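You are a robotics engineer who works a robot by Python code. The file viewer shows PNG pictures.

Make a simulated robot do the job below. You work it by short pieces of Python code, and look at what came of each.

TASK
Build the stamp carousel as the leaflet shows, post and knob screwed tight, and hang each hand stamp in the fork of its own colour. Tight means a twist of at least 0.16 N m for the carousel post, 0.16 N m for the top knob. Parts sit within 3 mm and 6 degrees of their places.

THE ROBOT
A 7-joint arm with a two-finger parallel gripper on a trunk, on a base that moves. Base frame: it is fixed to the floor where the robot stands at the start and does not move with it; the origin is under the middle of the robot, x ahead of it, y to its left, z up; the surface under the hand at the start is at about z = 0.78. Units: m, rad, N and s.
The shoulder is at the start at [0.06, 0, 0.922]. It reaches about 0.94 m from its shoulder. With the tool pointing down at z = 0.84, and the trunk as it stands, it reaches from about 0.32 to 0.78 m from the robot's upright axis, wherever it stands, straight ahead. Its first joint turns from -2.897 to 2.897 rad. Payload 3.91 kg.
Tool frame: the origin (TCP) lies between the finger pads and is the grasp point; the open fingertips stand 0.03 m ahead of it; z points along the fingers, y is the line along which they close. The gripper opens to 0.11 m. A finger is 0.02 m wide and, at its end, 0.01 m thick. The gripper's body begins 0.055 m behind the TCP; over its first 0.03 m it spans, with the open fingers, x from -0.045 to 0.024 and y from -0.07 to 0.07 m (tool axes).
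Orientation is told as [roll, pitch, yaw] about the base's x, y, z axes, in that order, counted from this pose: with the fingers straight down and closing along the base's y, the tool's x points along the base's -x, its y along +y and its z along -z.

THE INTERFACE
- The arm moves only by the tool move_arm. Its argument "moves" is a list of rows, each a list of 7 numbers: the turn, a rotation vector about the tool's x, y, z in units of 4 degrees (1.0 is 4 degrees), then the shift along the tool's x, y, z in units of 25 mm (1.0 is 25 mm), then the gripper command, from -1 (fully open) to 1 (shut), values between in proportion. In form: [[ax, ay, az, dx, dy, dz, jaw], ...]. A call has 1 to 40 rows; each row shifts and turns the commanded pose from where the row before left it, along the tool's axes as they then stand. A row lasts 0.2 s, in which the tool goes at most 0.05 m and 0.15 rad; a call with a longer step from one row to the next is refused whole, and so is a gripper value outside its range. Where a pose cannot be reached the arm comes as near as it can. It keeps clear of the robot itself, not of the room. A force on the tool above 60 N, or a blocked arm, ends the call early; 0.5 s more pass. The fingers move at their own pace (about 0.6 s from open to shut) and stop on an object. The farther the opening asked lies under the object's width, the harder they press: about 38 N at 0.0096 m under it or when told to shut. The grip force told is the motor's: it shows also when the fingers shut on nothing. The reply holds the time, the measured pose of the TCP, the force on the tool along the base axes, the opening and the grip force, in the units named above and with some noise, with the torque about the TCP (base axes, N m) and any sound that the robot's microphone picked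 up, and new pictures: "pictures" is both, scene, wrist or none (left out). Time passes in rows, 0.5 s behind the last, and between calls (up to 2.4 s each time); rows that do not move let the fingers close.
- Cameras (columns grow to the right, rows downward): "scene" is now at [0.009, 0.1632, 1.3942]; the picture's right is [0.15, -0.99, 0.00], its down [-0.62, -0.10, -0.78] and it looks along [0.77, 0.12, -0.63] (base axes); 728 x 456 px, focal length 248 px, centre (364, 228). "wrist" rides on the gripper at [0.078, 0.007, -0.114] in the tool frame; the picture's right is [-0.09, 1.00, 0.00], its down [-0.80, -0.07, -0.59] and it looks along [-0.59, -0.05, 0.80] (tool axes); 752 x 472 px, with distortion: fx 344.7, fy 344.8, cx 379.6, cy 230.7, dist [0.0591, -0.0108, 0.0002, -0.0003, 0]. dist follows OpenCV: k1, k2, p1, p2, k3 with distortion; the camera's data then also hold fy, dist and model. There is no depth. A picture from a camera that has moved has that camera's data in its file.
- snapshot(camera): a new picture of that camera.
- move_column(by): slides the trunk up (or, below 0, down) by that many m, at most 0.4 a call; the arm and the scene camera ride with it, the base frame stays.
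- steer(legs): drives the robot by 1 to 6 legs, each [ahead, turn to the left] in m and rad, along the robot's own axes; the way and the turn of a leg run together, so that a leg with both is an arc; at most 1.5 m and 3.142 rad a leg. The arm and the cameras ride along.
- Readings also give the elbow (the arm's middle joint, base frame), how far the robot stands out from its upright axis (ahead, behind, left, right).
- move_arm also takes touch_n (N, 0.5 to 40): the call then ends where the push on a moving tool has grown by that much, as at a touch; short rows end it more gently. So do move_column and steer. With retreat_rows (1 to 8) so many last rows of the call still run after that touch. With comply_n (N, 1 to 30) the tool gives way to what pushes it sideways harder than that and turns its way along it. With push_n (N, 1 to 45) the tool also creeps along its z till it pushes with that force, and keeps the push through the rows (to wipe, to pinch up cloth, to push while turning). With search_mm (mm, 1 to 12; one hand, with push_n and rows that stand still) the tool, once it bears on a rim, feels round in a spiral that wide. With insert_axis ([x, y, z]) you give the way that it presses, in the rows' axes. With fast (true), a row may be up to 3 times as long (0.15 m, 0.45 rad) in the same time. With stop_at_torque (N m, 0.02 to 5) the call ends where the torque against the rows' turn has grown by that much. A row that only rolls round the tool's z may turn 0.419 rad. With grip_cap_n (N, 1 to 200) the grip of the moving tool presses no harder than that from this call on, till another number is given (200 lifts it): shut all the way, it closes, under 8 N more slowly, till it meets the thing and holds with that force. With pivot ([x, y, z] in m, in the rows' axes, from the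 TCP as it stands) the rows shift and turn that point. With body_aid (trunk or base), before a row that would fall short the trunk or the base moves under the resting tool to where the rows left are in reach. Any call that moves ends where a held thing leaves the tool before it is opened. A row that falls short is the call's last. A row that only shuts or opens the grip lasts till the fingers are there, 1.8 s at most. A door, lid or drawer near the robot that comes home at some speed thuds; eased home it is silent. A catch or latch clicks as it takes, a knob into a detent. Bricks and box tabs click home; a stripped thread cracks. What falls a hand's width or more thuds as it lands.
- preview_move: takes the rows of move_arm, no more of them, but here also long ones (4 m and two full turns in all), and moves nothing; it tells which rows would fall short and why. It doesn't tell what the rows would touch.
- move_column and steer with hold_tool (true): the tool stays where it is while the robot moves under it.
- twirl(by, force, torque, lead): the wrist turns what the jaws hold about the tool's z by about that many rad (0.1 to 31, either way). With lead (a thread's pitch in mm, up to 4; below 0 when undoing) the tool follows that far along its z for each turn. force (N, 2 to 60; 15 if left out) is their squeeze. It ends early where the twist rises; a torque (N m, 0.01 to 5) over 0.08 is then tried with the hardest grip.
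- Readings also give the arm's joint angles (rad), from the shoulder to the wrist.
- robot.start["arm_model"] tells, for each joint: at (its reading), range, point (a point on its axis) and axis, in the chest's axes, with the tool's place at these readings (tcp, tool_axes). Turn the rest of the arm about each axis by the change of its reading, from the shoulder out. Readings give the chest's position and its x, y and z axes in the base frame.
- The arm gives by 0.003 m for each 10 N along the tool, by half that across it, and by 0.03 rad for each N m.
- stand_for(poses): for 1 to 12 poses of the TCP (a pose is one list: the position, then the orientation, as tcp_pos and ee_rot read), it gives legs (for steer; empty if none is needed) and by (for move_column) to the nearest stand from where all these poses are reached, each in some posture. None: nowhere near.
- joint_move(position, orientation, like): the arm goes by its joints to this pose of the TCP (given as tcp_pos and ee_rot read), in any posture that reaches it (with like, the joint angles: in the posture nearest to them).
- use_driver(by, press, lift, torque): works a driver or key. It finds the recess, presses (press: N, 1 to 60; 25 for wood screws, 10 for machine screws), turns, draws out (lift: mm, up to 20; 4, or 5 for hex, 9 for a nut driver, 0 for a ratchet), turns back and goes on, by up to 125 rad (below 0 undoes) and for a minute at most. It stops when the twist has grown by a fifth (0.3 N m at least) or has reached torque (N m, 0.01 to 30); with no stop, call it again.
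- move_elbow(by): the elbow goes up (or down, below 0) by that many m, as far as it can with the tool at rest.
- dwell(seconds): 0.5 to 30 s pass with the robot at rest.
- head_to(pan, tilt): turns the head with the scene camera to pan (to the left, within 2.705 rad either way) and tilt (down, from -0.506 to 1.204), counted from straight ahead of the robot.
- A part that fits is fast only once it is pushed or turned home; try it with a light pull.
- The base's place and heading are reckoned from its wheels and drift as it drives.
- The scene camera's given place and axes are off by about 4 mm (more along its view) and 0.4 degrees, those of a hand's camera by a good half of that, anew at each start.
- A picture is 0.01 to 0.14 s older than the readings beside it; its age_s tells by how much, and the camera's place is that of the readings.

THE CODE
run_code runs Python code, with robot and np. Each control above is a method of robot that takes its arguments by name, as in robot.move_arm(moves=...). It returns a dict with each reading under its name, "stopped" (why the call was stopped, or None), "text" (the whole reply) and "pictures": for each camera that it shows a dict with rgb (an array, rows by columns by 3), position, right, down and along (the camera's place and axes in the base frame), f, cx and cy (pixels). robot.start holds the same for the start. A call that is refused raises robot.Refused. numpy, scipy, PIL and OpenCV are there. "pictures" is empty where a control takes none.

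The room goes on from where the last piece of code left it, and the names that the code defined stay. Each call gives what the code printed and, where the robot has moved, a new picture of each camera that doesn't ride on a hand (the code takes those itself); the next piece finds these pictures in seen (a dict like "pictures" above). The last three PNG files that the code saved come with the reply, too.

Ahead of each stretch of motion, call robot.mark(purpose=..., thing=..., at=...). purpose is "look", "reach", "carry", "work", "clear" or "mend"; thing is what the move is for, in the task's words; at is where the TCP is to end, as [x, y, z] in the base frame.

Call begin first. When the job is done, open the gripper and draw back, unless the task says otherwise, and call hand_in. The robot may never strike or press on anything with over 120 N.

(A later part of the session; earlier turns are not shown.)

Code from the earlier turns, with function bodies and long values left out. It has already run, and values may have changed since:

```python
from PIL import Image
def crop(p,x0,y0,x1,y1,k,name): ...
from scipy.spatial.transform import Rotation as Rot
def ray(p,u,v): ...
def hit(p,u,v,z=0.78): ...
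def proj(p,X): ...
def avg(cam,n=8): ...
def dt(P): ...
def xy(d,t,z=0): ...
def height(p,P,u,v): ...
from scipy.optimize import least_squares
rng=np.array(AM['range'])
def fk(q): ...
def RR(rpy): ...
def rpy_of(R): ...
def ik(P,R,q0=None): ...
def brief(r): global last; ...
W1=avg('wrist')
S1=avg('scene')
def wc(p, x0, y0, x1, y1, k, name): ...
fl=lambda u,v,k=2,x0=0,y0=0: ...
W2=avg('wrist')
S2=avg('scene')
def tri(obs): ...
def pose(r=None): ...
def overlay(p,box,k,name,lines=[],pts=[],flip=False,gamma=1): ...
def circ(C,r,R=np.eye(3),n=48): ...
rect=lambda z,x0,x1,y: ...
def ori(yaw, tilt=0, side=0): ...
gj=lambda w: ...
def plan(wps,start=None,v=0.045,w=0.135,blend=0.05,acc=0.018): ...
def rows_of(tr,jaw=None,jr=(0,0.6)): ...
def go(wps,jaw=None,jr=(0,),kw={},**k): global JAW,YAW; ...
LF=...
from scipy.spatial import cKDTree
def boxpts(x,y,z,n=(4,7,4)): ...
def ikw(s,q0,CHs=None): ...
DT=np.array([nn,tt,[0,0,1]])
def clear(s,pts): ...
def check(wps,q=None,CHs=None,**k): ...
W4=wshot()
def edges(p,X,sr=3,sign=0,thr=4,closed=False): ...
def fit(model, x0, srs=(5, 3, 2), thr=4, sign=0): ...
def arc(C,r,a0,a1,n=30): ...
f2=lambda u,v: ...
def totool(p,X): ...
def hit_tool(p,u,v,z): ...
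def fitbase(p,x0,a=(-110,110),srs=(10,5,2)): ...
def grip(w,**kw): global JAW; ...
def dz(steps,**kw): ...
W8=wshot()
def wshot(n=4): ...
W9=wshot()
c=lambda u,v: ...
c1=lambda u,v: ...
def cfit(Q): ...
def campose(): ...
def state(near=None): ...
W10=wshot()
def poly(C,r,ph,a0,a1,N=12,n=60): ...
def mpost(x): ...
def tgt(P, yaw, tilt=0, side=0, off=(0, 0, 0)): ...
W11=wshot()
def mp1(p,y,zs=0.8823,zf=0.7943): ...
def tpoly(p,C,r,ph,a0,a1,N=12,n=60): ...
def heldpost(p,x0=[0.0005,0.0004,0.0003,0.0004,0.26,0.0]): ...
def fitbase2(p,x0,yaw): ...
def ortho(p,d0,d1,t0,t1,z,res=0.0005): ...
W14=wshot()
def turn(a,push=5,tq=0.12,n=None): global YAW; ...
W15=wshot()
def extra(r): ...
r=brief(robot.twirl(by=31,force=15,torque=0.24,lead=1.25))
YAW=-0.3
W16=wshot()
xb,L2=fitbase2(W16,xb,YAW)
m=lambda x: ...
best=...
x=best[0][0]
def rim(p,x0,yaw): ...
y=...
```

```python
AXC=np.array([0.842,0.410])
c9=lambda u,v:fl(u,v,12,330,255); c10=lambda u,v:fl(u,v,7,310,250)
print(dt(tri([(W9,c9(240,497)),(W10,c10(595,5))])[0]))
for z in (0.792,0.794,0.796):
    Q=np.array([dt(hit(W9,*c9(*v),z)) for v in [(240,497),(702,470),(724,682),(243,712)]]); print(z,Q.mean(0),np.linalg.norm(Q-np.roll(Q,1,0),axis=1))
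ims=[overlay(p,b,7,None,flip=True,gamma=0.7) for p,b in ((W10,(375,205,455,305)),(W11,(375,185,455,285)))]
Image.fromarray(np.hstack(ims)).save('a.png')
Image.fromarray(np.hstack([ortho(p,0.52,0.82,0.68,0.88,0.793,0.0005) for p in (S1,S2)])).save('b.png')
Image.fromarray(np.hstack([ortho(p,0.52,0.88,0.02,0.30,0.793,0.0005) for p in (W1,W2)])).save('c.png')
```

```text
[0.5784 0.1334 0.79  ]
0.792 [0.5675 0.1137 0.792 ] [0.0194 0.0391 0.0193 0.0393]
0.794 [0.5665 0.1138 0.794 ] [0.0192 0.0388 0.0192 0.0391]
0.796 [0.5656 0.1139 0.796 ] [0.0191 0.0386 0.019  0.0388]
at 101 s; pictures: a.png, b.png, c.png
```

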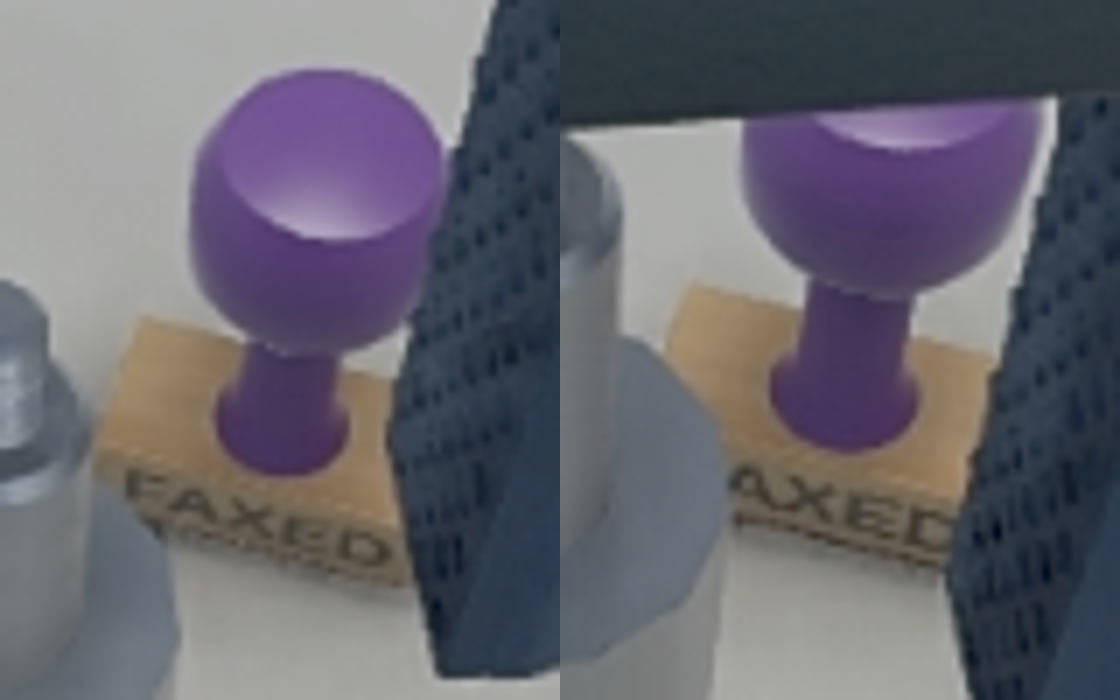

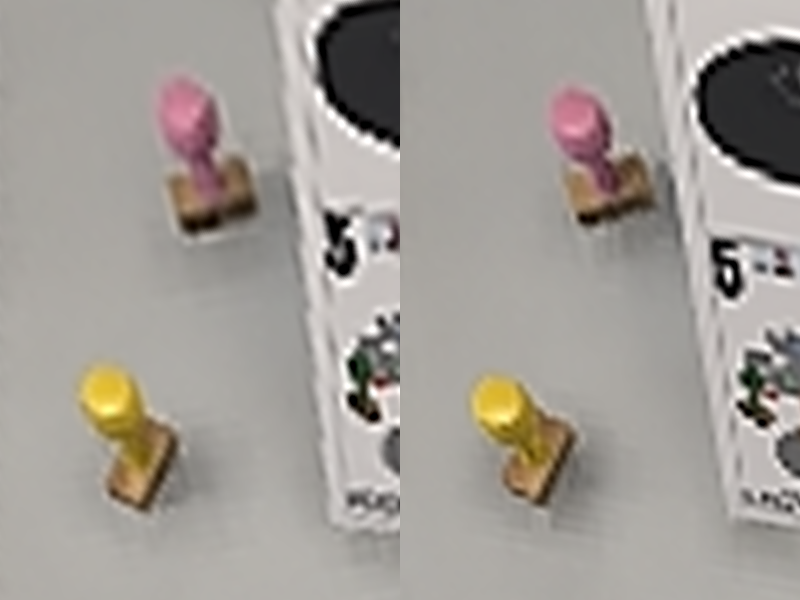

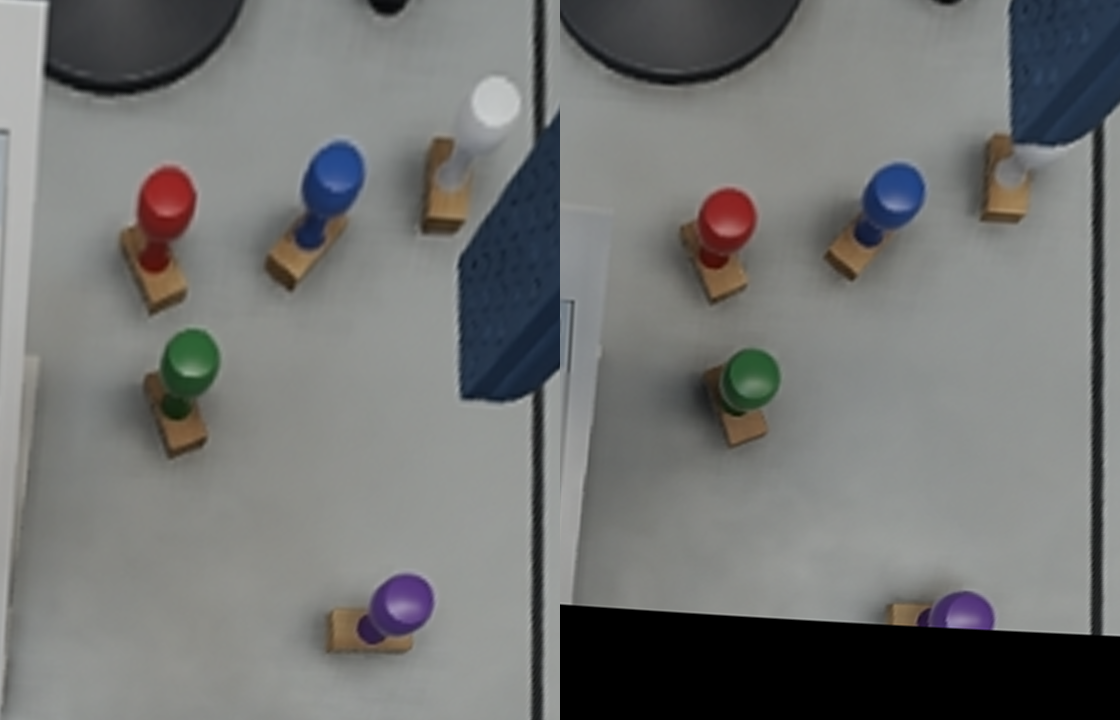

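```python
X,e=tri([(W9,c9(474,285)),(W10,fl(332,153,7,375,205))]); print(dt(X),e)
x,e=fit(lambda x:[(W9,arc(x,x[3],-50,50)),(W9,arc(x,x[3],120,240)),(W10,arc(x,x[3],-50,40)),(W10,arc(x,x[3],110,220)),(W11,arc(x,x[3],140,210))],[*dt(X),0.011],srs=(3,2,2),thr=2); print(x,e); top=x
x,e=fit(lambda x:[(p,arc(x,x[3],80,270)) for p in (W9,W10,W11)],[0.5675,0.1137,0.792,0.008],srs=(4,3,2)); print(x,e)
def sil(p,C,prof):
    # silhouette (two sides) of a surface of revolution with a vertical axis
    cam=dt(p['position']); e=cam[:2]-np.array(C[:2]); D=np.linalg.norm(e); a0=np.arctan2(e[1],e[0])
    z,r=prof.T; dr=np.gradient(r,z); cs=(r+dr*(cam[2]-z))/D; ok=abs(cs)<1
    return [np.array([xy(C[0]+q*np.cos(a0+s*a),C[1]+q*np.sin(a0+s*a),h) for q,a,h in zip(r[ok],np.arccos(cs[ok]),z[ok])]) for s in (1,-1)]
L=[arc([top[0],top[1],top[2]-h],r,0,360,60) for h,r in ((0,top[3]),(0.008,0.013),(0.018,0.012),(0.04,0.005))]
ims=[overlay(p,b,7,None,L,flip=True,gamma=0.7) for p,b in ((W9,(335,245,405,345)),(W10,(380,205,450,305)),(W11,(380,185,450,285)))]
Image.fromarray(np.hstack(ims)).save('a.png')
```

```text
[0.5671 0.1139 0.8424] [array([ 0.2, -0.1]), array([-0.3,  0. ])]
[0.5682 0.1139 0.8407 0.0111] (150, 0.28)
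[0.5675 0.1142 0.7922 0.0078] (90, 0.36)
at 101 s; pictures: a.png
```

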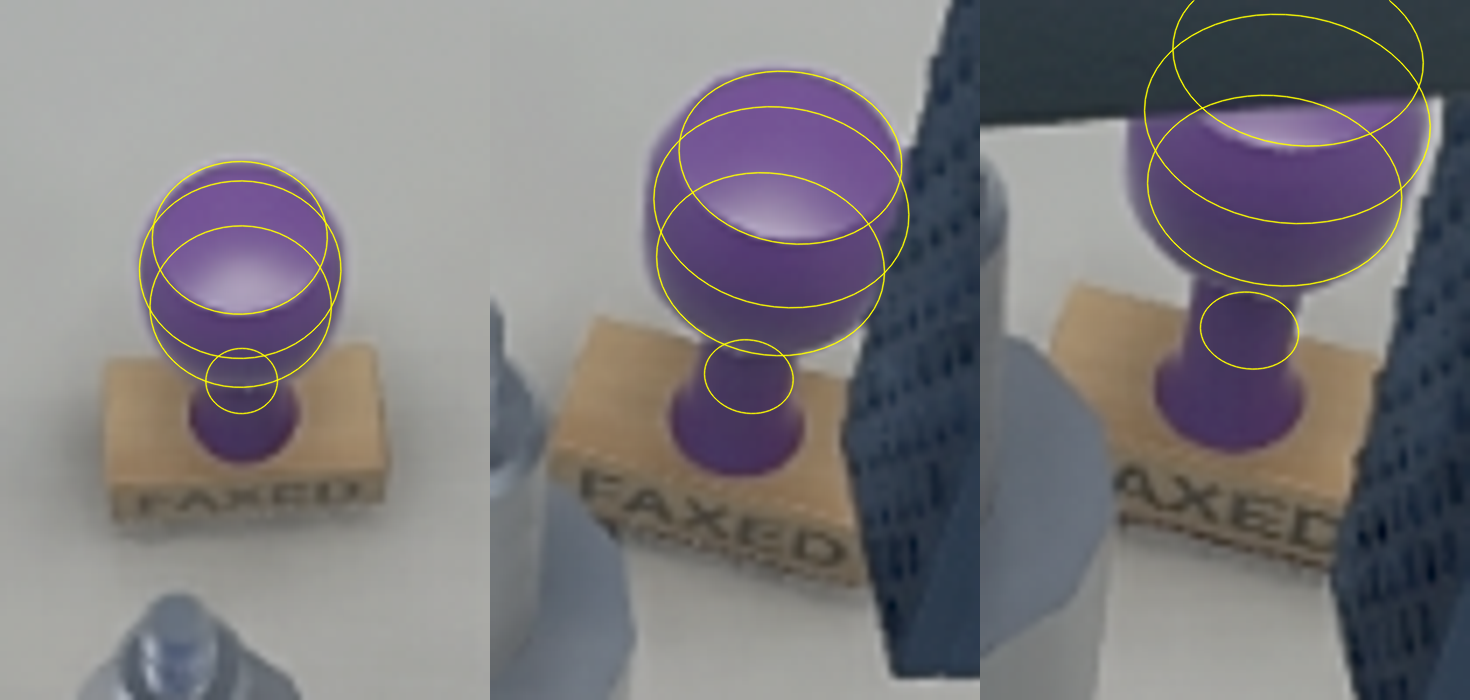

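```python
SW=1.0
def ikw(s,q0,CHs=None):
    CH,CA=CHs or (np.array(last['chest position']),np.array(last['chest axes']))
    P=CA@(xy(*s[:3])-CH); R=CA@ori(*s[3:]); q0=np.array(q0,float)
    lo,hi=rng[:,0].copy(),rng[:,1].copy(); lo[6]=-9;hi[6]=9
    def f(q):
        p,r,_=fk(q); return np.r_[p-P,0.2*Rot.from_matrix(r@R.T).as_rotvec(),1e-2*(q[2]+SW*(0.28*q[6]+0.1))]
    o=least_squares(f,np.clip(q0,lo+1e-3,hi-1e-3),bounds=(lo,hi),xtol=1e-5,ftol=1e-5); q=o.x
    pts=np.array([dt(x) for x in CH+fk(q)[2]@CA]); return q,np.linalg.norm(o.fun[:6]),pts
# gussets behind the leaflet
G=[]
for a in (0.19,0.81):
    b0=(1-a)*np.array([0.528,0.296,0.78])+a*np.array([0.571,0.724,0.78]); t0=b0+np.array([0.141,-0.013,0.27]); f0=b0+np.array([0.173,-0.015,0])
    G+=[f0+(t0-f0)*s for s in np.linspace(0,1,40)]
LFT=cKDTree(np.r_[LF,G])
def ev(P,yaw,tilt,side=0,CHs=None):
    s=tgt(P,np.radians(yaw),np.radians(tilt),np.radians(side),off=(0,0,0.024)); az=np.arctan2(s[1]-0.41,s[0]-0.29)
    q,e,pts=ikw(s,[-az,0.8,0,1.6,0,0.7,az-s[3]],CHs); return clear(s,pts).round(3),round(e,4),q.round(2)
for yaw in (12,-18,-33,-48,-78,-108,-123,-168):
    for tilt in (-15,0,15,25): print('pink',yaw,tilt,*ev([0.726,0.778,0.832],yaw,tilt)[:2])
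for ph in range(-180,180,45):
    P=[AXC[0]+0.107*np.cos(np.radians(ph)),AXC[1]+0.107*np.sin(np.radians(ph)),0.932]
    print('fork',ph,[ev(P,ph,t)[:2] for t in (0,15)],ev(P,ph,0)[2])
```

```text
pink 12 -15 [0.036 0.033 0.178] 0.0
pink 12 0 [0.033 0.023 0.22 ] 0.0
pink 12 15 [0.011 0.013 0.242] 0.0
pink 12 25 [0.004 0.008 0.257] 0.0
pink -18 -15 [0.038 0.019 0.18 ] 0.0
pink -18 0 [0.011 0.023 0.215] 0.0
pink -18 15 [0.011 0.034 0.236] 0.0
pink -18 25 [0.011 0.039 0.251] 0.0
pink -33 -15 [0.023 0.011 0.176] 0.0
pink -33 0 [0.016 0.024 0.204] 0.0
pink -33 15 [0.015 0.044 0.223] 0.0
pink -33 25 [0.017 0.054 0.236] 0.0
pink -48 -15 [0.014 0.001 0.176] 0.0
pink -48 0 [0.017 0.024 0.199] 0.0
pink -48 15 [0.013 0.052 0.214] 0.0
pink -48 25 [0.024 0.067 0.224] 0.0
pink -78 -15 [ 0.006 -0.02   0.197] 0.0
pink -78 0 [0.006 0.025 0.204] 0.0
pink -78 15 [0.03  0.066 0.209] 0.0
pink -78 25 [0.042 0.087 0.212] 0.0
pink -108 -15 [ 0.004 -0.029  0.214] 0.0
pink -108 0 [0.032 0.026 0.208] 0.0
pink -108 15 [0.059 0.072 0.197] 0.0
pink -108 25 [0.074 0.093 0.19 ] 0.0
pink -123 -15 [ 0.008 -0.02   0.215] 0.0
pink -123 0 [0.036 0.026 0.196] 0.0
pink -123 15 [0.069 0.066 0.174] 0.0
pink -123 25 [0.084 0.079 0.162] 0.0
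pink -168 -15 [0.003 0.014 0.203] 0.0
pink -168 0 [0.02  0.027 0.168] 0.0
pink -168 15 [0.05  0.038 0.129] 0.0
pink -168 25 [0.072 0.033 0.108] 0.0
fork -180 [(array([0.002, 0.017, 0.163]), np.float64(0.0)), (array([0.03 , 0.05 , 0.123]), np.float64(0.0))] [-0.63  0.68 -0.8   2.04  0.74  0.73  2.51]
fork -135 [(array([0.012, 0.053, 0.142]), np.float64(0.0)), (array([0.021, 0.075, 0.113]), np.float64(0.0))] [-0.29  0.67 -0.59  1.92  0.54  0.72  1.75]
fork -90 [(array([0.099, 0.131, 0.096]), np.float64(0.0)), (array([0.093, 0.126, 0.096]), np.float64(0.0))] [-0.07  0.78 -0.41  1.6   0.38  0.84  1.1 ]
fork -45 [(array([0.149, 0.176, 0.008]), np.float64(0.0)), (array([0.119, 0.159, 0.024]), np.float64(0.0))] [-0.01  0.92 -0.25  1.27  0.24  0.98  0.53]
fork 0 [(array([0.156, 0.175, 0.01 ]), np.float64(0.0)), (array([0.117, 0.164, 0.032]), np.float64(0.0))] [-0.03  0.98 -0.09  1.11  0.08  1.05 -0.04]
fork 45 [(array([0.136, 0.171, 0.007]), np.float64(0.0)), (array([0.112, 0.158, 0.023]), np.float64(0.0))] [-0.07  0.91  0.07  1.26 -0.07  0.97 -0.62]
fork 90 [(array([0.077, 0.109, 0.096]), np.float64(0.0)), (array([0.081, 0.112, 0.096]), np.float64(0.0))] [-0.02  0.76  0.24  1.59 -0.22  0.82 -1.21]
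fork 135 [(array([0.002, 0.038, 0.151]), np.float64(0.0)), (array([0.023, 0.065, 0.123]), np.float64(0.0))] [ 0.18  0.63  0.42  1.91 -0.39  0.69 -1.86]
at 101 s; pictures: none, as the robot has not moved
```

```python
s=state()
wp=[(s[0],s[1],1.01,s[3]),(0.882,0.673,1.0,0.8),(0.882,0.673,0.90,0.85)]
q,tr=check(wp+[(0.882,0.673,0.818,0.85)],blend=[0.035,0.08,0.01])
robot.mark(purpose='reach',thing='fork wheel',at=list(xy(0.882,0.673,0.819)))
r=go(wp,jaw=0.06,blend=[0.035,0.08],acc=0.013)
```

```text
n 16 min hand-leaflet, arm-leaflet, wall, -ikerr [ 0.0489  0.0553  0.043  -0.    ] at [ 0 16 14 16] q end [-0.4   1.18  0.02  1.13 -0.02  0.83 -0.42] q7 -0.42 0.2
t 105.5 tcp [1.0246 0.4293 0.9012] rot [ 0.005 -0.004  0.594] F [-1.0, 0.2, -0.4] T [-0.01, -0.02, -0.02] w 0.0603 ff 0.0 stop None
   q [-0.314, 1.04, 0.178, 1.175, -0.182, 0.941, -0.321] base [0.325, 0.3327, -0.241] chest [0.326, 0.3341, 1.1221]
   rows 15 state [0.882  0.6764 0.9004 0.853  0.0043 0.0052] err [-0.      0.0034  0.0004  0.003   0.0043  0.0052]
    ["joints allow a turn about the tool's z of: [3.84, -3.142]"]
at 105 s; pictures: scene
```

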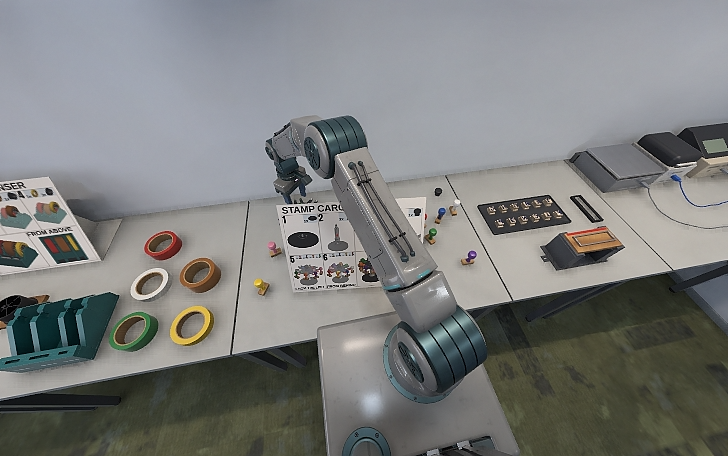

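```python
W17=wshot(); print(state()); wc(W17,0,150,752,472,2,'a.png')
Image.fromarray(ortho(W17,0.772,0.992,0.563,0.783,0.785,0.0002)).save('b.png')
```

```text
[0.882  0.6764 0.9004 0.853  0.0043 0.0052]
at 105 s; pictures: a.png, b.png
```

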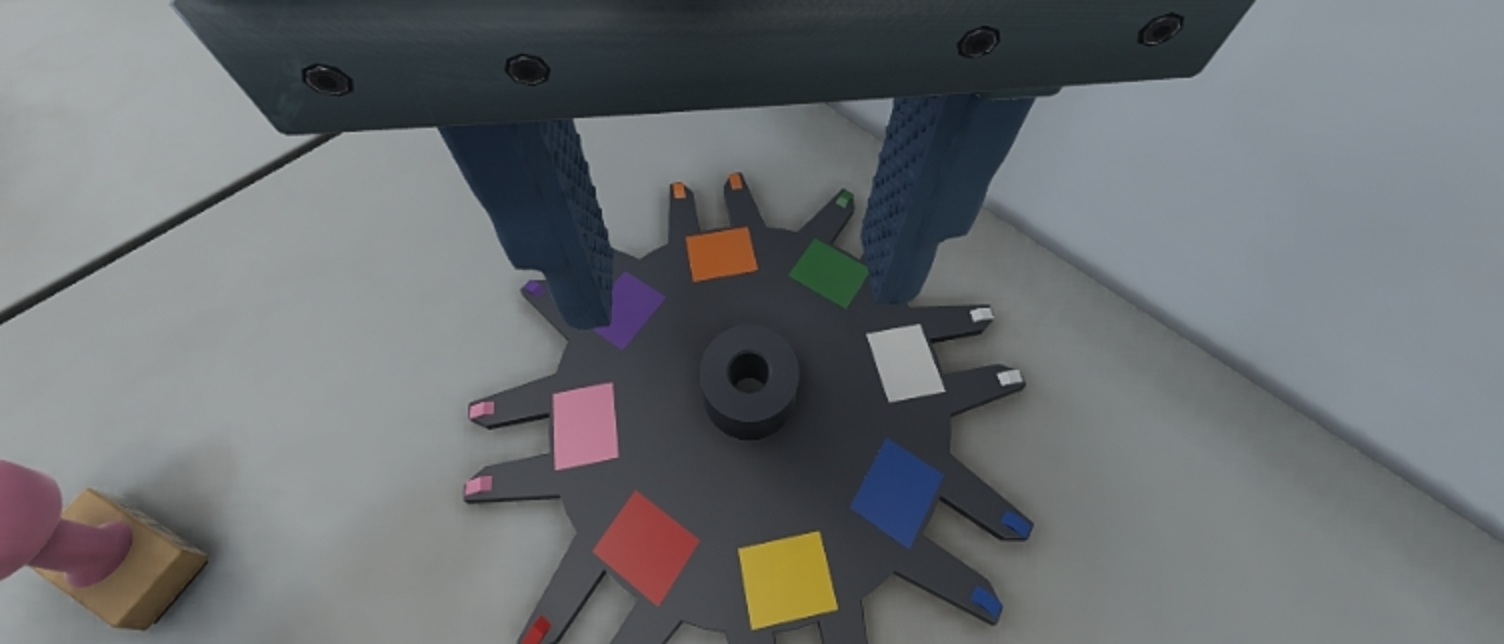

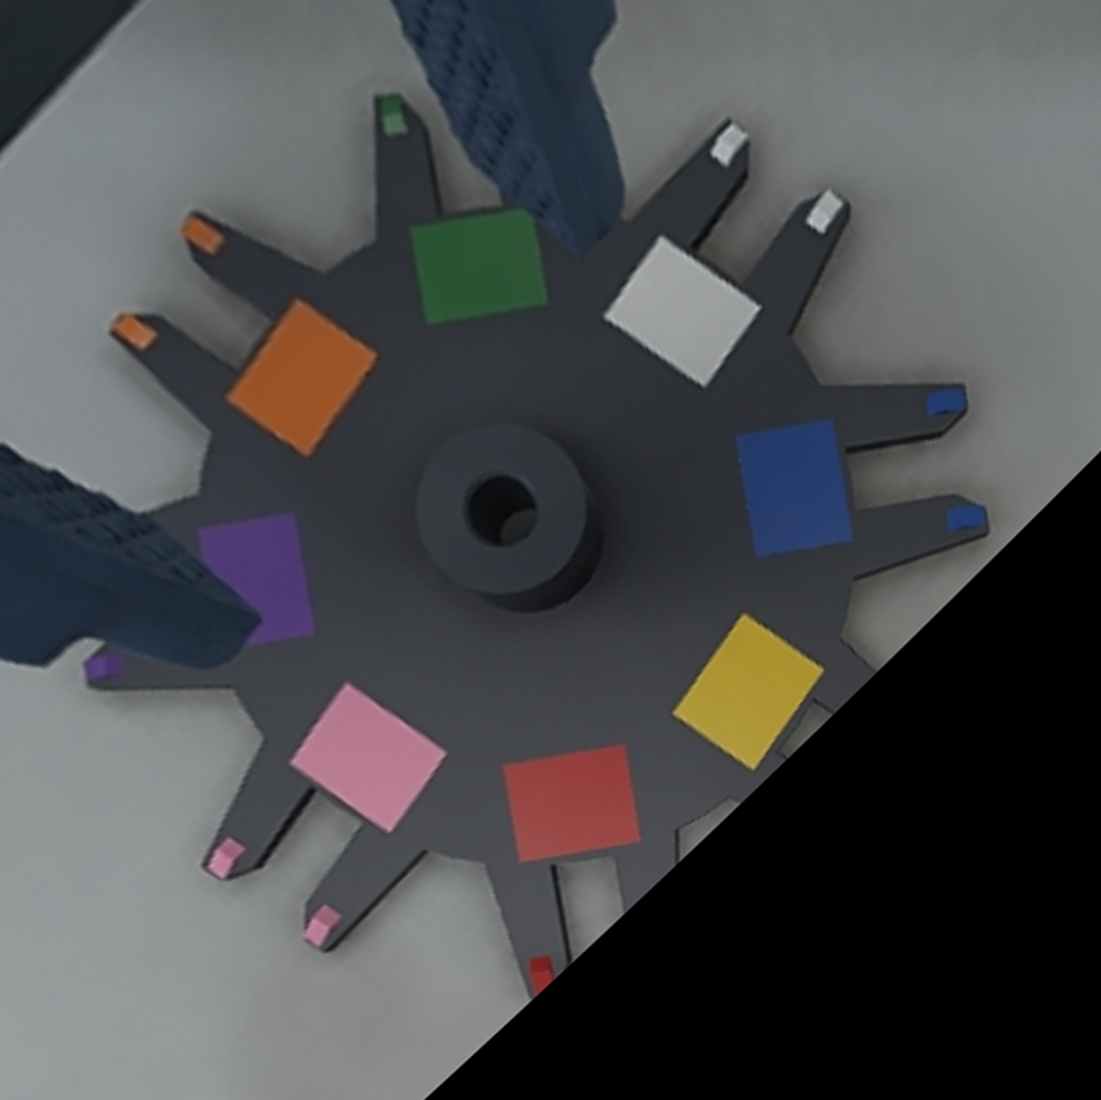

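```python
COL=['green','orange','purple','pink','red','yellow','blue','white']  # counter-clockwise, 45 deg apart
WG=[0.0445,0.064,0.012]
def wpt(x,k,r,s,h=0):
    a=x[3]+k*np.pi/4; r=np.atleast_1d(r)*np.ones_like(np.atleast_1d(s),float); s=np.atleast_1d(s)*np.ones_like(r)
    return np.c_[x[0]+r*np.cos(a)-s*np.sin(a),x[1]+r*np.sin(a)+s*np.cos(a),np.full(len(r),x[2]+h)]@DT
def patch(x,k,g=None):
    r1,r2,h=WG if g is None else g; u=np.linspace(0.12,0.88,8)
    return [wpt(x,k,r1,h*(2*u-1)),wpt(x,k,r1+(r2-r1)*u,h),wpt(x,k,r1+(r2-r1)*u,-h)]
def mw(x): return [(W17,X) for k in (1,3,4,5,6,7) for X in patch([x[0],x[1],0.785,x[2]],k,[x[3],0.064,x[4]])]
x,e=fit(mw,[0.992-0.1074,0.783-0.1052,np.radians(9),0.0445,0.012]); print(x,e); WH=np.array([x[0],x[1],0.785,x[2]])
h,e=fit(lambda h:[(W17,arc([*WH[:2],h[0]],h[1],0,360,50)),(W17,arc([*WH[:2],h[0]],h[2],0,360,50))],[0.803,0.016,0.0065],thr=1); print('hub',h,e)
def ms(g): return [(W17,wpt(WH,k,np.linspace(0.068,0.083,12),s*g[0],0)) for k,s in ((1,1),(1,-1),(3,1),(7,-1),(6,-1))]
print(fit(ms,[0.0063],srs=(3,2)))
print(fit(lambda g:[(W17,wpt(WH,1,g[0],np.linspace(-0.004,0.004,8)))],[0.065],srs=(2,2)))
Q=np.array([dt(hit(W17,*f2(*v),0.792)) for v in [(91,489),(181,550),(118,628)]]); print('pink',(Q[0]+Q[2])/2,np.diff(Q,axis=0))
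# seat radius from the leaflet's top view
cl=lambda u,v:fl(u,v,5,0,150)
def lf(u,v):
    o=np.array([0.528,0.296,0.78]); a=np.array([0.043,0.428,0]); b=np.array([0.141,-0.014,0.27]); a/=np.linalg.norm(a); b/=np.linalg.norm(b); n=np.cross(a,b)
    c0=dt(W9['position']); d=DT@ray(W9,*cl(u,v)); X=c0+d*((o-c0)@n)/(d@n); return np.array([(X-o)@a,(X-o)@b])
D=lambda a,b:np.linalg.norm(lf(*a)-lf(*b))
print('heads',D((137,832),(597,835)),D((291,641),(436,1006)),'patch inner',D((225,832),(510,834)),D((318,716),(413,942)),'tips',D((70,832),(655,835)))
```

```text
[0.8852 0.678  0.1717 0.0447 0.0123] (144, 0.09)
hub [0.8028 0.0157 0.0066] (100, 0.32)
(array([0.0065]), (60, 0.19))
(array([0.0644]), (8, 0.1))
pink [0.7281 0.7761 0.792 ] [[ 0.0112 -0.0356  0.    ]
 [-0.0176 -0.0072  0.    ]]
heads 0.07208471461433935 0.07498556654705951 patch inner 0.04463492525186221 0.0464826865383459 tips 0.09172232071009787
at 105 s; pictures: none, as the robot has not moved
```

```python
WG=[0.0447,0.064,0.0123]
s=tgt([WH[0],WH[1],0.8185],0.85)
r=go([s+[0,0,0.04,0,0,0],s],acc=0.007,blend=0.02)
W18=wshot()
def fitwheel(p,x0,ks,srs=(8,4,2),fixz=False,mask=None):
    def m(x):
        x=[x[0],x[1],x0[2],x[2]] if fixz else x
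        return [(p,X) for k in ks for X in patch(x,k)]
    x,e=fit(m,[x0[0],x0[1],x0[3]] if fixz else x0,srs=srs); L=[X for _,X in m(x)]
    if fixz: x=np.array([x[0],x[1],x0[2],x[2]])
    print('wheel',x,'deg',np.degrees(x[3]).round(2),e); return x,L
x,L=fitwheel(W18,WH,(3,4,5,6,7)); print(totool(W18,xy(*x[:3])))
overlay(W18,(190,195,560,472),3.5,'a.png',L,flip=True)
```

```text
t 107.2 tcp [1.0301 0.429  0.8197] rot [0.002 0.006 0.594] F [-0.4, -0.4, 1.3] T [0.05, 0.04, -0.01] w 0.0603 ff 0.0 stop None
   q [-0.328, 1.199, 0.159, 1.098, -0.197, 0.864, -0.318] base [0.325, 0.3327, -0.241] chest [0.3261, 0.334, 1.1221]
   rows 7 state [ 0.8852  0.6767  0.8184  0.8518 -0.0033 -0.0003] err [-0.0007 -0.0015 -0.0001  0.0018 -0.0033 -0.0003]
    ["joints allow a turn about the tool's z of: [3.84, -2.967]"]
wheel [0.884  0.6776 0.7831 0.1711] deg 9.8 (106, 0.1)
[0.     0.0015 0.0353]
at 107 s; pictures: scene, a.png
```

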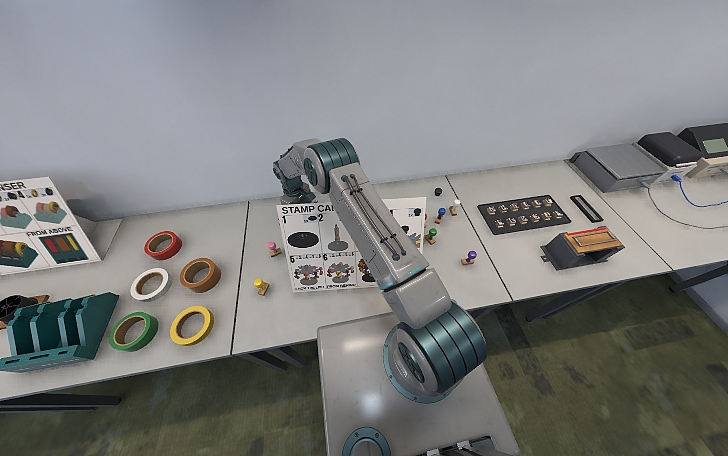

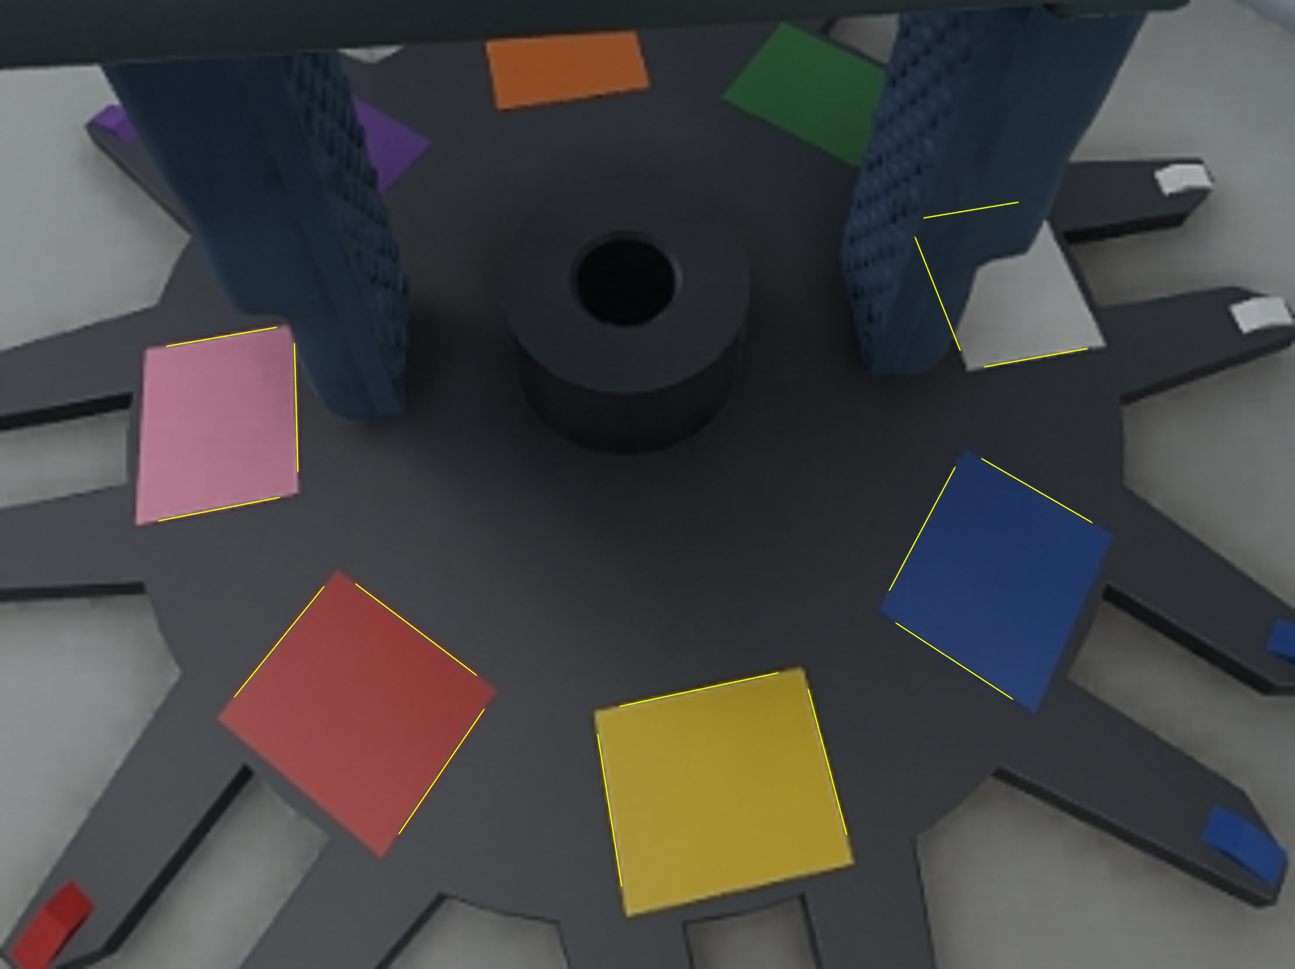

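```python
JAW=0
r=brief(robot.move_arm(moves=[[0,0,0,-0.0005/0.025,0.0009/0.025,0.001/0.025,gj(0.04)],[0,0,0,0,0,0,1]]))
s=state(); ye=s[3]-0.171
wp=[(s[0],s[1],0.9,s[3]),(0.865,0.62,1.03,s[3]-0.05),(0.8432,0.4108,1.03,ye),(0.8432,0.4108,0.992,ye)]
q,tr=check(wp,blend=[0.04,0.06,0.02],v=0.04,acc=0.011); print(tr[:,:4])
robot.mark(purpose='carry',thing='fork wheel',at=list(xy(0.843,0.411,0.946)))
if 0.028<r['width']<0.034: r=go(wp,blend=[0.04,0.06,0.02],v=0.04,acc=0.011)
```

```text
t 108.2 tcp [1.0288 0.4296 0.8205] rot [-0.003  0.001  0.592] F [0.9, 0.1, 0.6] T [0.08, -0.1, 0.01] w 0.0313 ff 37.7 stop None
   q [-0.332, 1.196, 0.157, 1.105, -0.199, 0.855, -0.312] base [0.325, 0.3327, -0.241] chest [0.326, 0.334, 1.122]
n 15 min hand-leaflet, arm-leaflet, wall, -ikerr [ 0.0721  0.0553  0.0402 -0.    ] at [0 0 2 8] q end [ 0.06  0.67  0.08  1.62 -0.06  0.86 -0.63] q7 -0.63 -0.41
[[0.8848 0.6776 0.8191 0.8508]
 [0.8848 0.6776 0.8266 0.8508]
 [0.8848 0.6776 0.8448 0.8508]
 [0.8846 0.6771 0.8737 0.8504]
 [0.8823 0.6704 0.9119 0.8446]
 [0.8775 0.6564 0.9478 0.8324]
 [0.8721 0.6405 0.983  0.8188]
 [0.8665 0.6164 1.0126 0.801 ]
 [0.8612 0.5815 1.0281 0.7788]
 [0.857  0.5429 1.03   0.7563]
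 [0.8529 0.5042 1.03   0.7339]
 [0.8489 0.4655 1.03   0.7115]
 [0.845  0.4282 1.0299 0.6899]
 [0.8432 0.4109 1.0134 0.6799]
 [0.8432 0.4108 0.9974 0.6798]
 [0.8432 0.4108 0.992  0.6798]]
t 111.7 tcp [0.9219 0.1826 0.9912] rot [-0.002 -0.001  0.425] F [-0.8, -1.4, -1.1] T [0.0, -0.01, -0.01] w 0.0313 ff 37.7 stop None
   q [0.106, 0.67, 0.138, 1.623, -0.113, 0.855, -0.588] base [0.325, 0.3327, -0.241] chest [0.3262, 0.3339, 1.1221]
   rows 15 state [ 0.8445  0.4108  0.9896  0.6829  0.0024 -0.0033] err [ 0.0013  0.     -0.0024  0.0031  0.0024 -0.0033]
    ["joints allow a turn about the tool's z of: [4.363, -3.142]"]
at 112 s; pictures: scene
```

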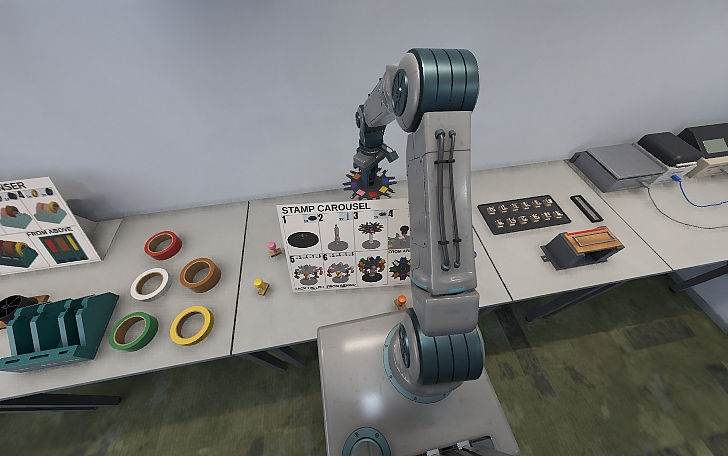

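```python
W19=wshot(); s=state(); print(s)
x,L=fitwheel(W19,[s[0],s[1],s[2]-0.0345,0],(3,4,5,6,7)); print(totool(W19,xy(*x[:3])))
overlay(W19,(190,195,560,472),3.5,'a.png',L+[arc([0.843,0.4105,0.784],0.0697,100,330,80)],flip=True,gamma=0.7)
overlay(W19,(270,410,480,472),7,'b.png',flip=True,gamma=0.7)
```

```text
[ 0.8445  0.4108  0.9896  0.6829  0.0024 -0.0033]
wheel [0.8439 0.4112 0.9543 0.0011] deg 0.06 (120, 0.1)
[0.0004 0.0008 0.0353]
at 112 s; pictures: a.png, b.png
```

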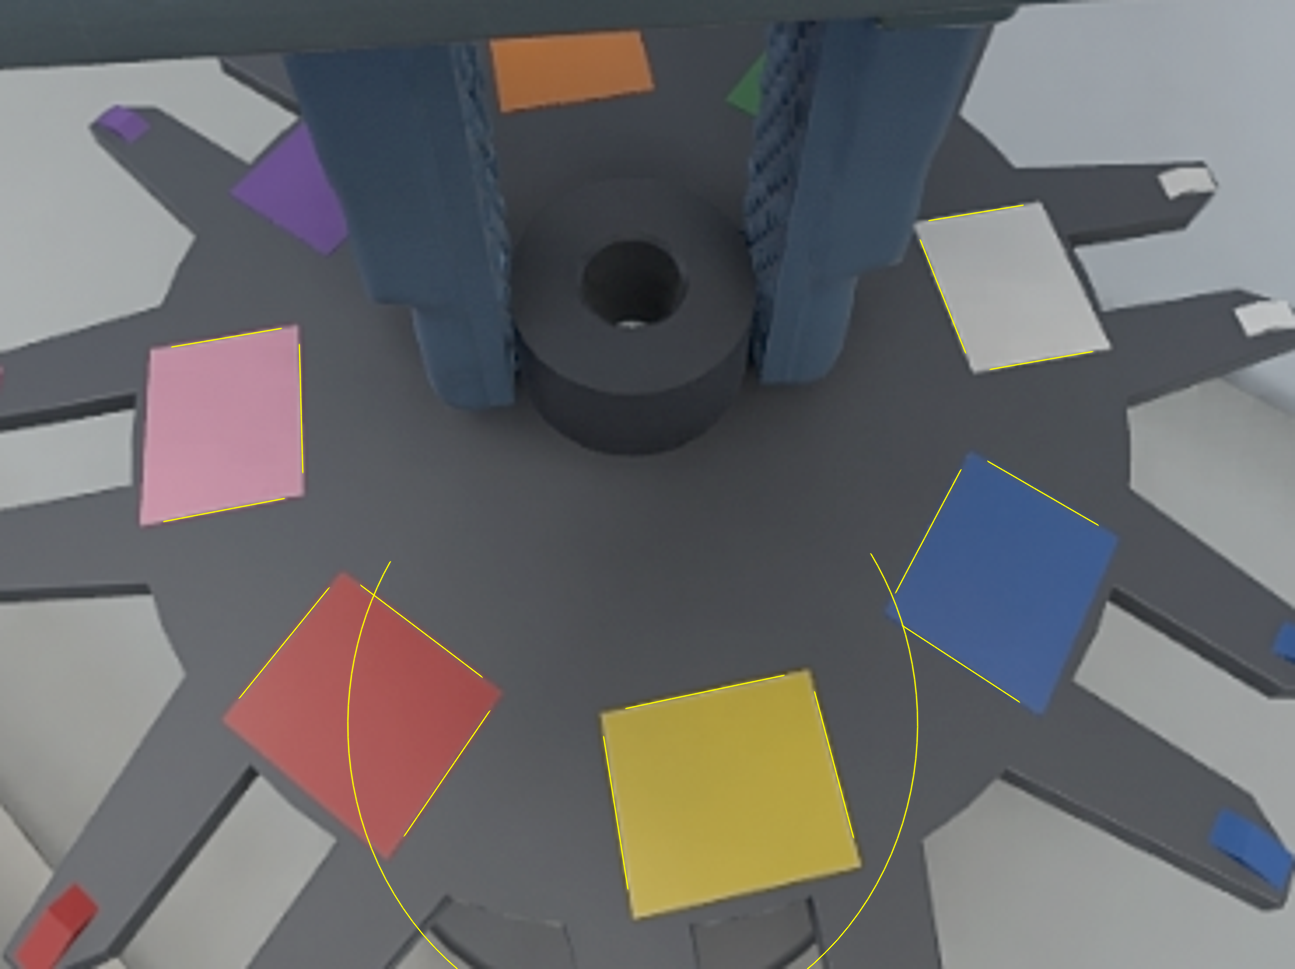

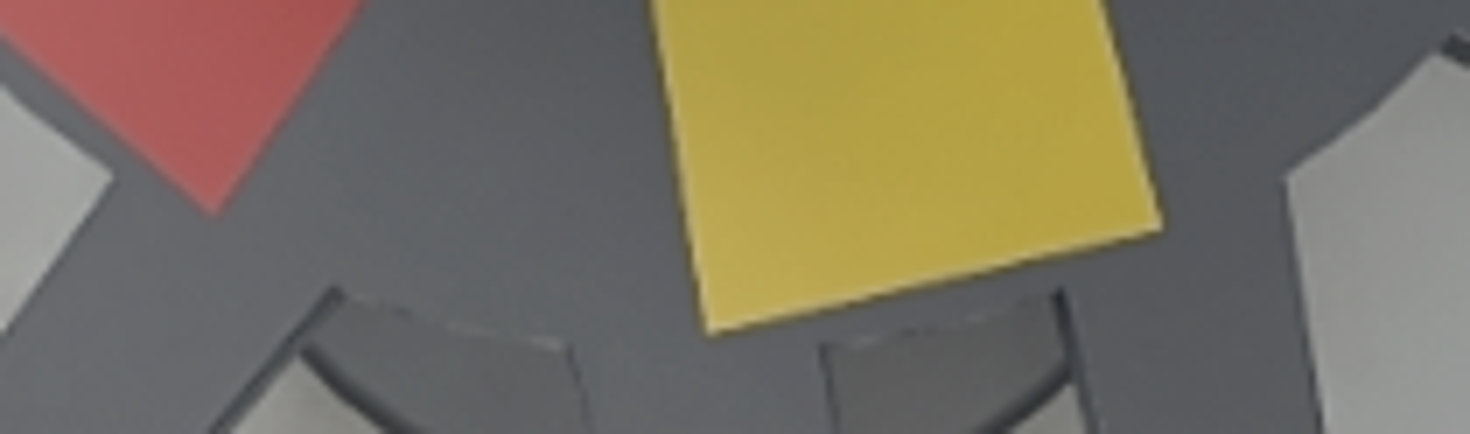

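```python
Q=np.array([dt(hit(W19,*fl(u,v,7,270,410),0.783)) for u,v in [(303,360),(340,400),(380,430),(1070,385),(1040,412),(1008,431)]])[:,:2]
o=least_squares(lambda c:np.linalg.norm(Q-c,axis=1)-0.0697,[0.843,0.41]); print(o.x,o.fun)
E=Q-o.x; an=np.degrees(np.arctan2(E[:,1],E[:,0])); print(an)
b,e=fit(lambda c:[(W19,arc([*c,0.783],0.0697,an[0]+1,an[2]-4,12)),(W19,arc([*c,0.783],0.0697,an[5]+5,an[3]-1,12))],o.x,srs=(2,2),thr=8); print(b,e)
P=0.5*o.x+0.5*np.array([0.843,0.4106]); print(P)
if np.linalg.norm(o.x-[0.843,0.4106])<0.003:
    a=tgt([*P,0.946],0.68,off=(-0.0002,0.0004,0.0393))
    r=go([a,a-[0,0,0.043,0,0,0]],v=0.004,acc=0.003,blend=0.002,kw=dict(touch_n=5))
```

```text
[0.8445 0.4125] [-0.0001  0.0002 -0.      0.0001  0.0001 -0.0003]
[ 175.3205 -179.9822 -175.6091 -110.0851 -113.5812 -116.8566]
[0.8445 0.4125] (14, 0.1)
[0.8437 0.4116]
t 114.8 tcp [0.9204 0.1825 0.9505] rot [0.003 0.004 0.415] F [0.4, 0.8, 0.5] T [0.0, -0.03, -0.03] w 0.0313 ff 38.0 stop stopped in row 13: the force on the tool changed by as much as was asked; the commanded pose now lies on the row's line, as far along as the tool got
   q [0.098, 0.737, 0.127, 1.634, -0.12, 0.784, -0.572] base [0.325, 0.3327, -0.241] chest [0.3259, 0.3339, 1.1221]
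   rows 13 state [ 0.8436  0.4113  0.9503  0.6741 -0.0033  0.0017] err [-0.001   0.0001  0.008  -0.0059 -0.0033  0.0017]
    ["joints allow a turn about the tool's z of: [4.363, -3.142]", "stopped in row 13: the force on the tool changed by as much as was asked; the commanded pose now lies on the row's line, as far along as the tool got"]
at 115 s; pictures: scene
```

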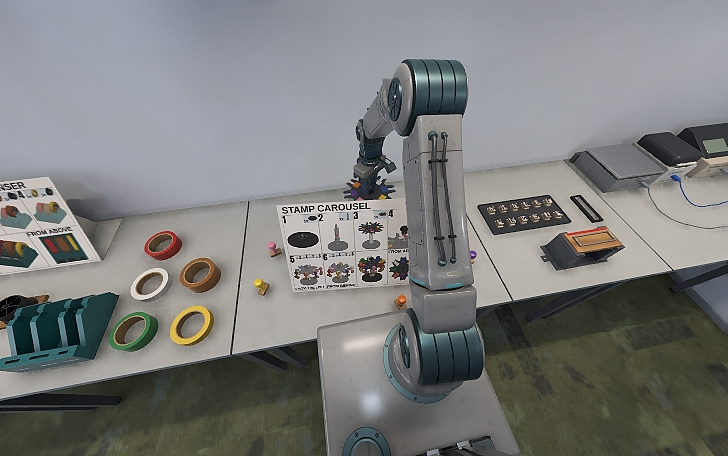

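```python
W20=wshot(); s=state(); print(s)
x,L=fitwheel(W20,[s[0],s[1],s[2]-0.035,0],(3,4,5,6,7)); print(totool(W20,xy(*x[:3])))
overlay(W20,(310,220,430,340),8,'a.png',flip=True,gamma=0.6)
print('spindle top',fit(lambda z:[(W16,arc([0.8429,0.4102,z[0]],0.006,110,210))],[0.93],srs=(4,2)))
overlay(W16,(330,195,410,290),10,'b.png',[arc([0.8429,0.4102,z],r,0,360) for z,r in ((0.9071,0.006),(0.9301,0.006),(0.9311,0.005))],flip=True,gamma=0.6)
```

```text
[ 0.8436  0.4113  0.9503  0.6741 -0.0033  0.0017]
wheel [ 0.8428  0.4117  0.915  -0.0094] deg -0.54 (120, 0.11)
[0.0003 0.0007 0.0353]
spindle top (array([0.9311]), (30, 0.09))
at 115 s; pictures: a.png, b.png
```

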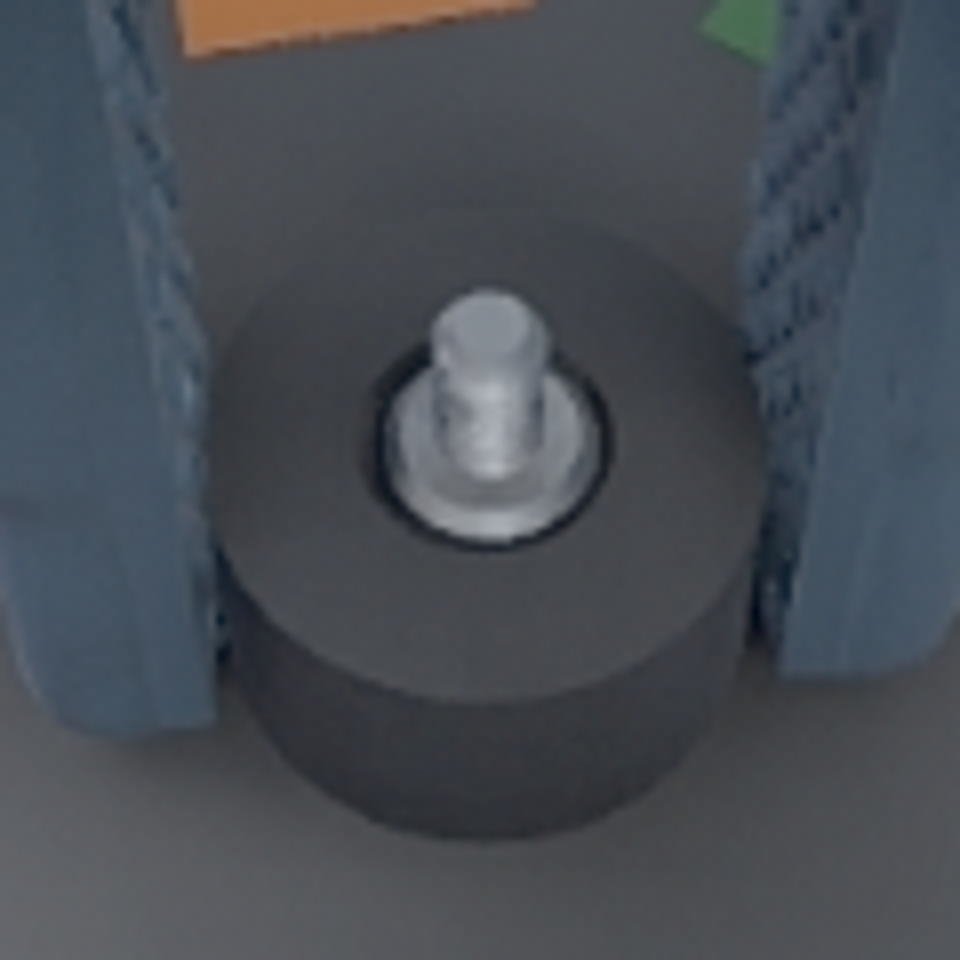

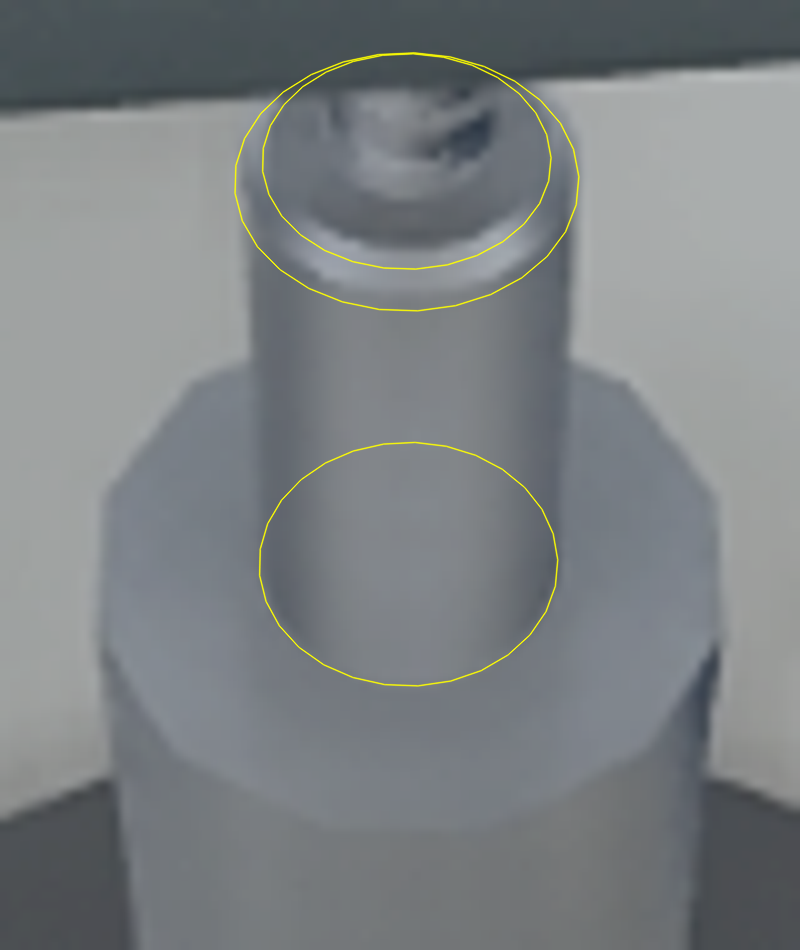

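```python
robot.mark(purpose='clear',thing='fork wheel',at=list(xy(0.8436,0.4113,1.0)))
grip(0.055)
W21=wshot(); s=state(); print(s)
WH,L=fitwheel(W21,x,(3,4,5,6)); print(totool(W21,xy(*WH[:3])))
overlay(W21,(310,220,430,340),5,'a.png',flip=True,gamma=0.6)
overlay(W4,(560,295,660,380),10,'b.png',flip=True,gamma=0.6)
```

```text
t 115.3 tcp [0.9205 0.1826 0.9504] rot [0.003 0.004 0.415] F [0.5, 0.1, 0.1] T [0.01, 0.02, 0.01] w 0.0552 ff 0.1 stop None
   q [0.098, 0.737, 0.127, 1.634, -0.12, 0.784, -0.572] base [0.325, 0.3327, -0.241] chest [0.326, 0.3339, 1.1221]
[ 0.8436  0.4114  0.9502  0.6742 -0.0034  0.0015]
wheel [ 0.8427  0.4117  0.915  -0.0073] deg -0.42 (96, 0.1)
[0.0005 0.0008 0.0353]
at 115 s; pictures: scene, a.png, b.png
```

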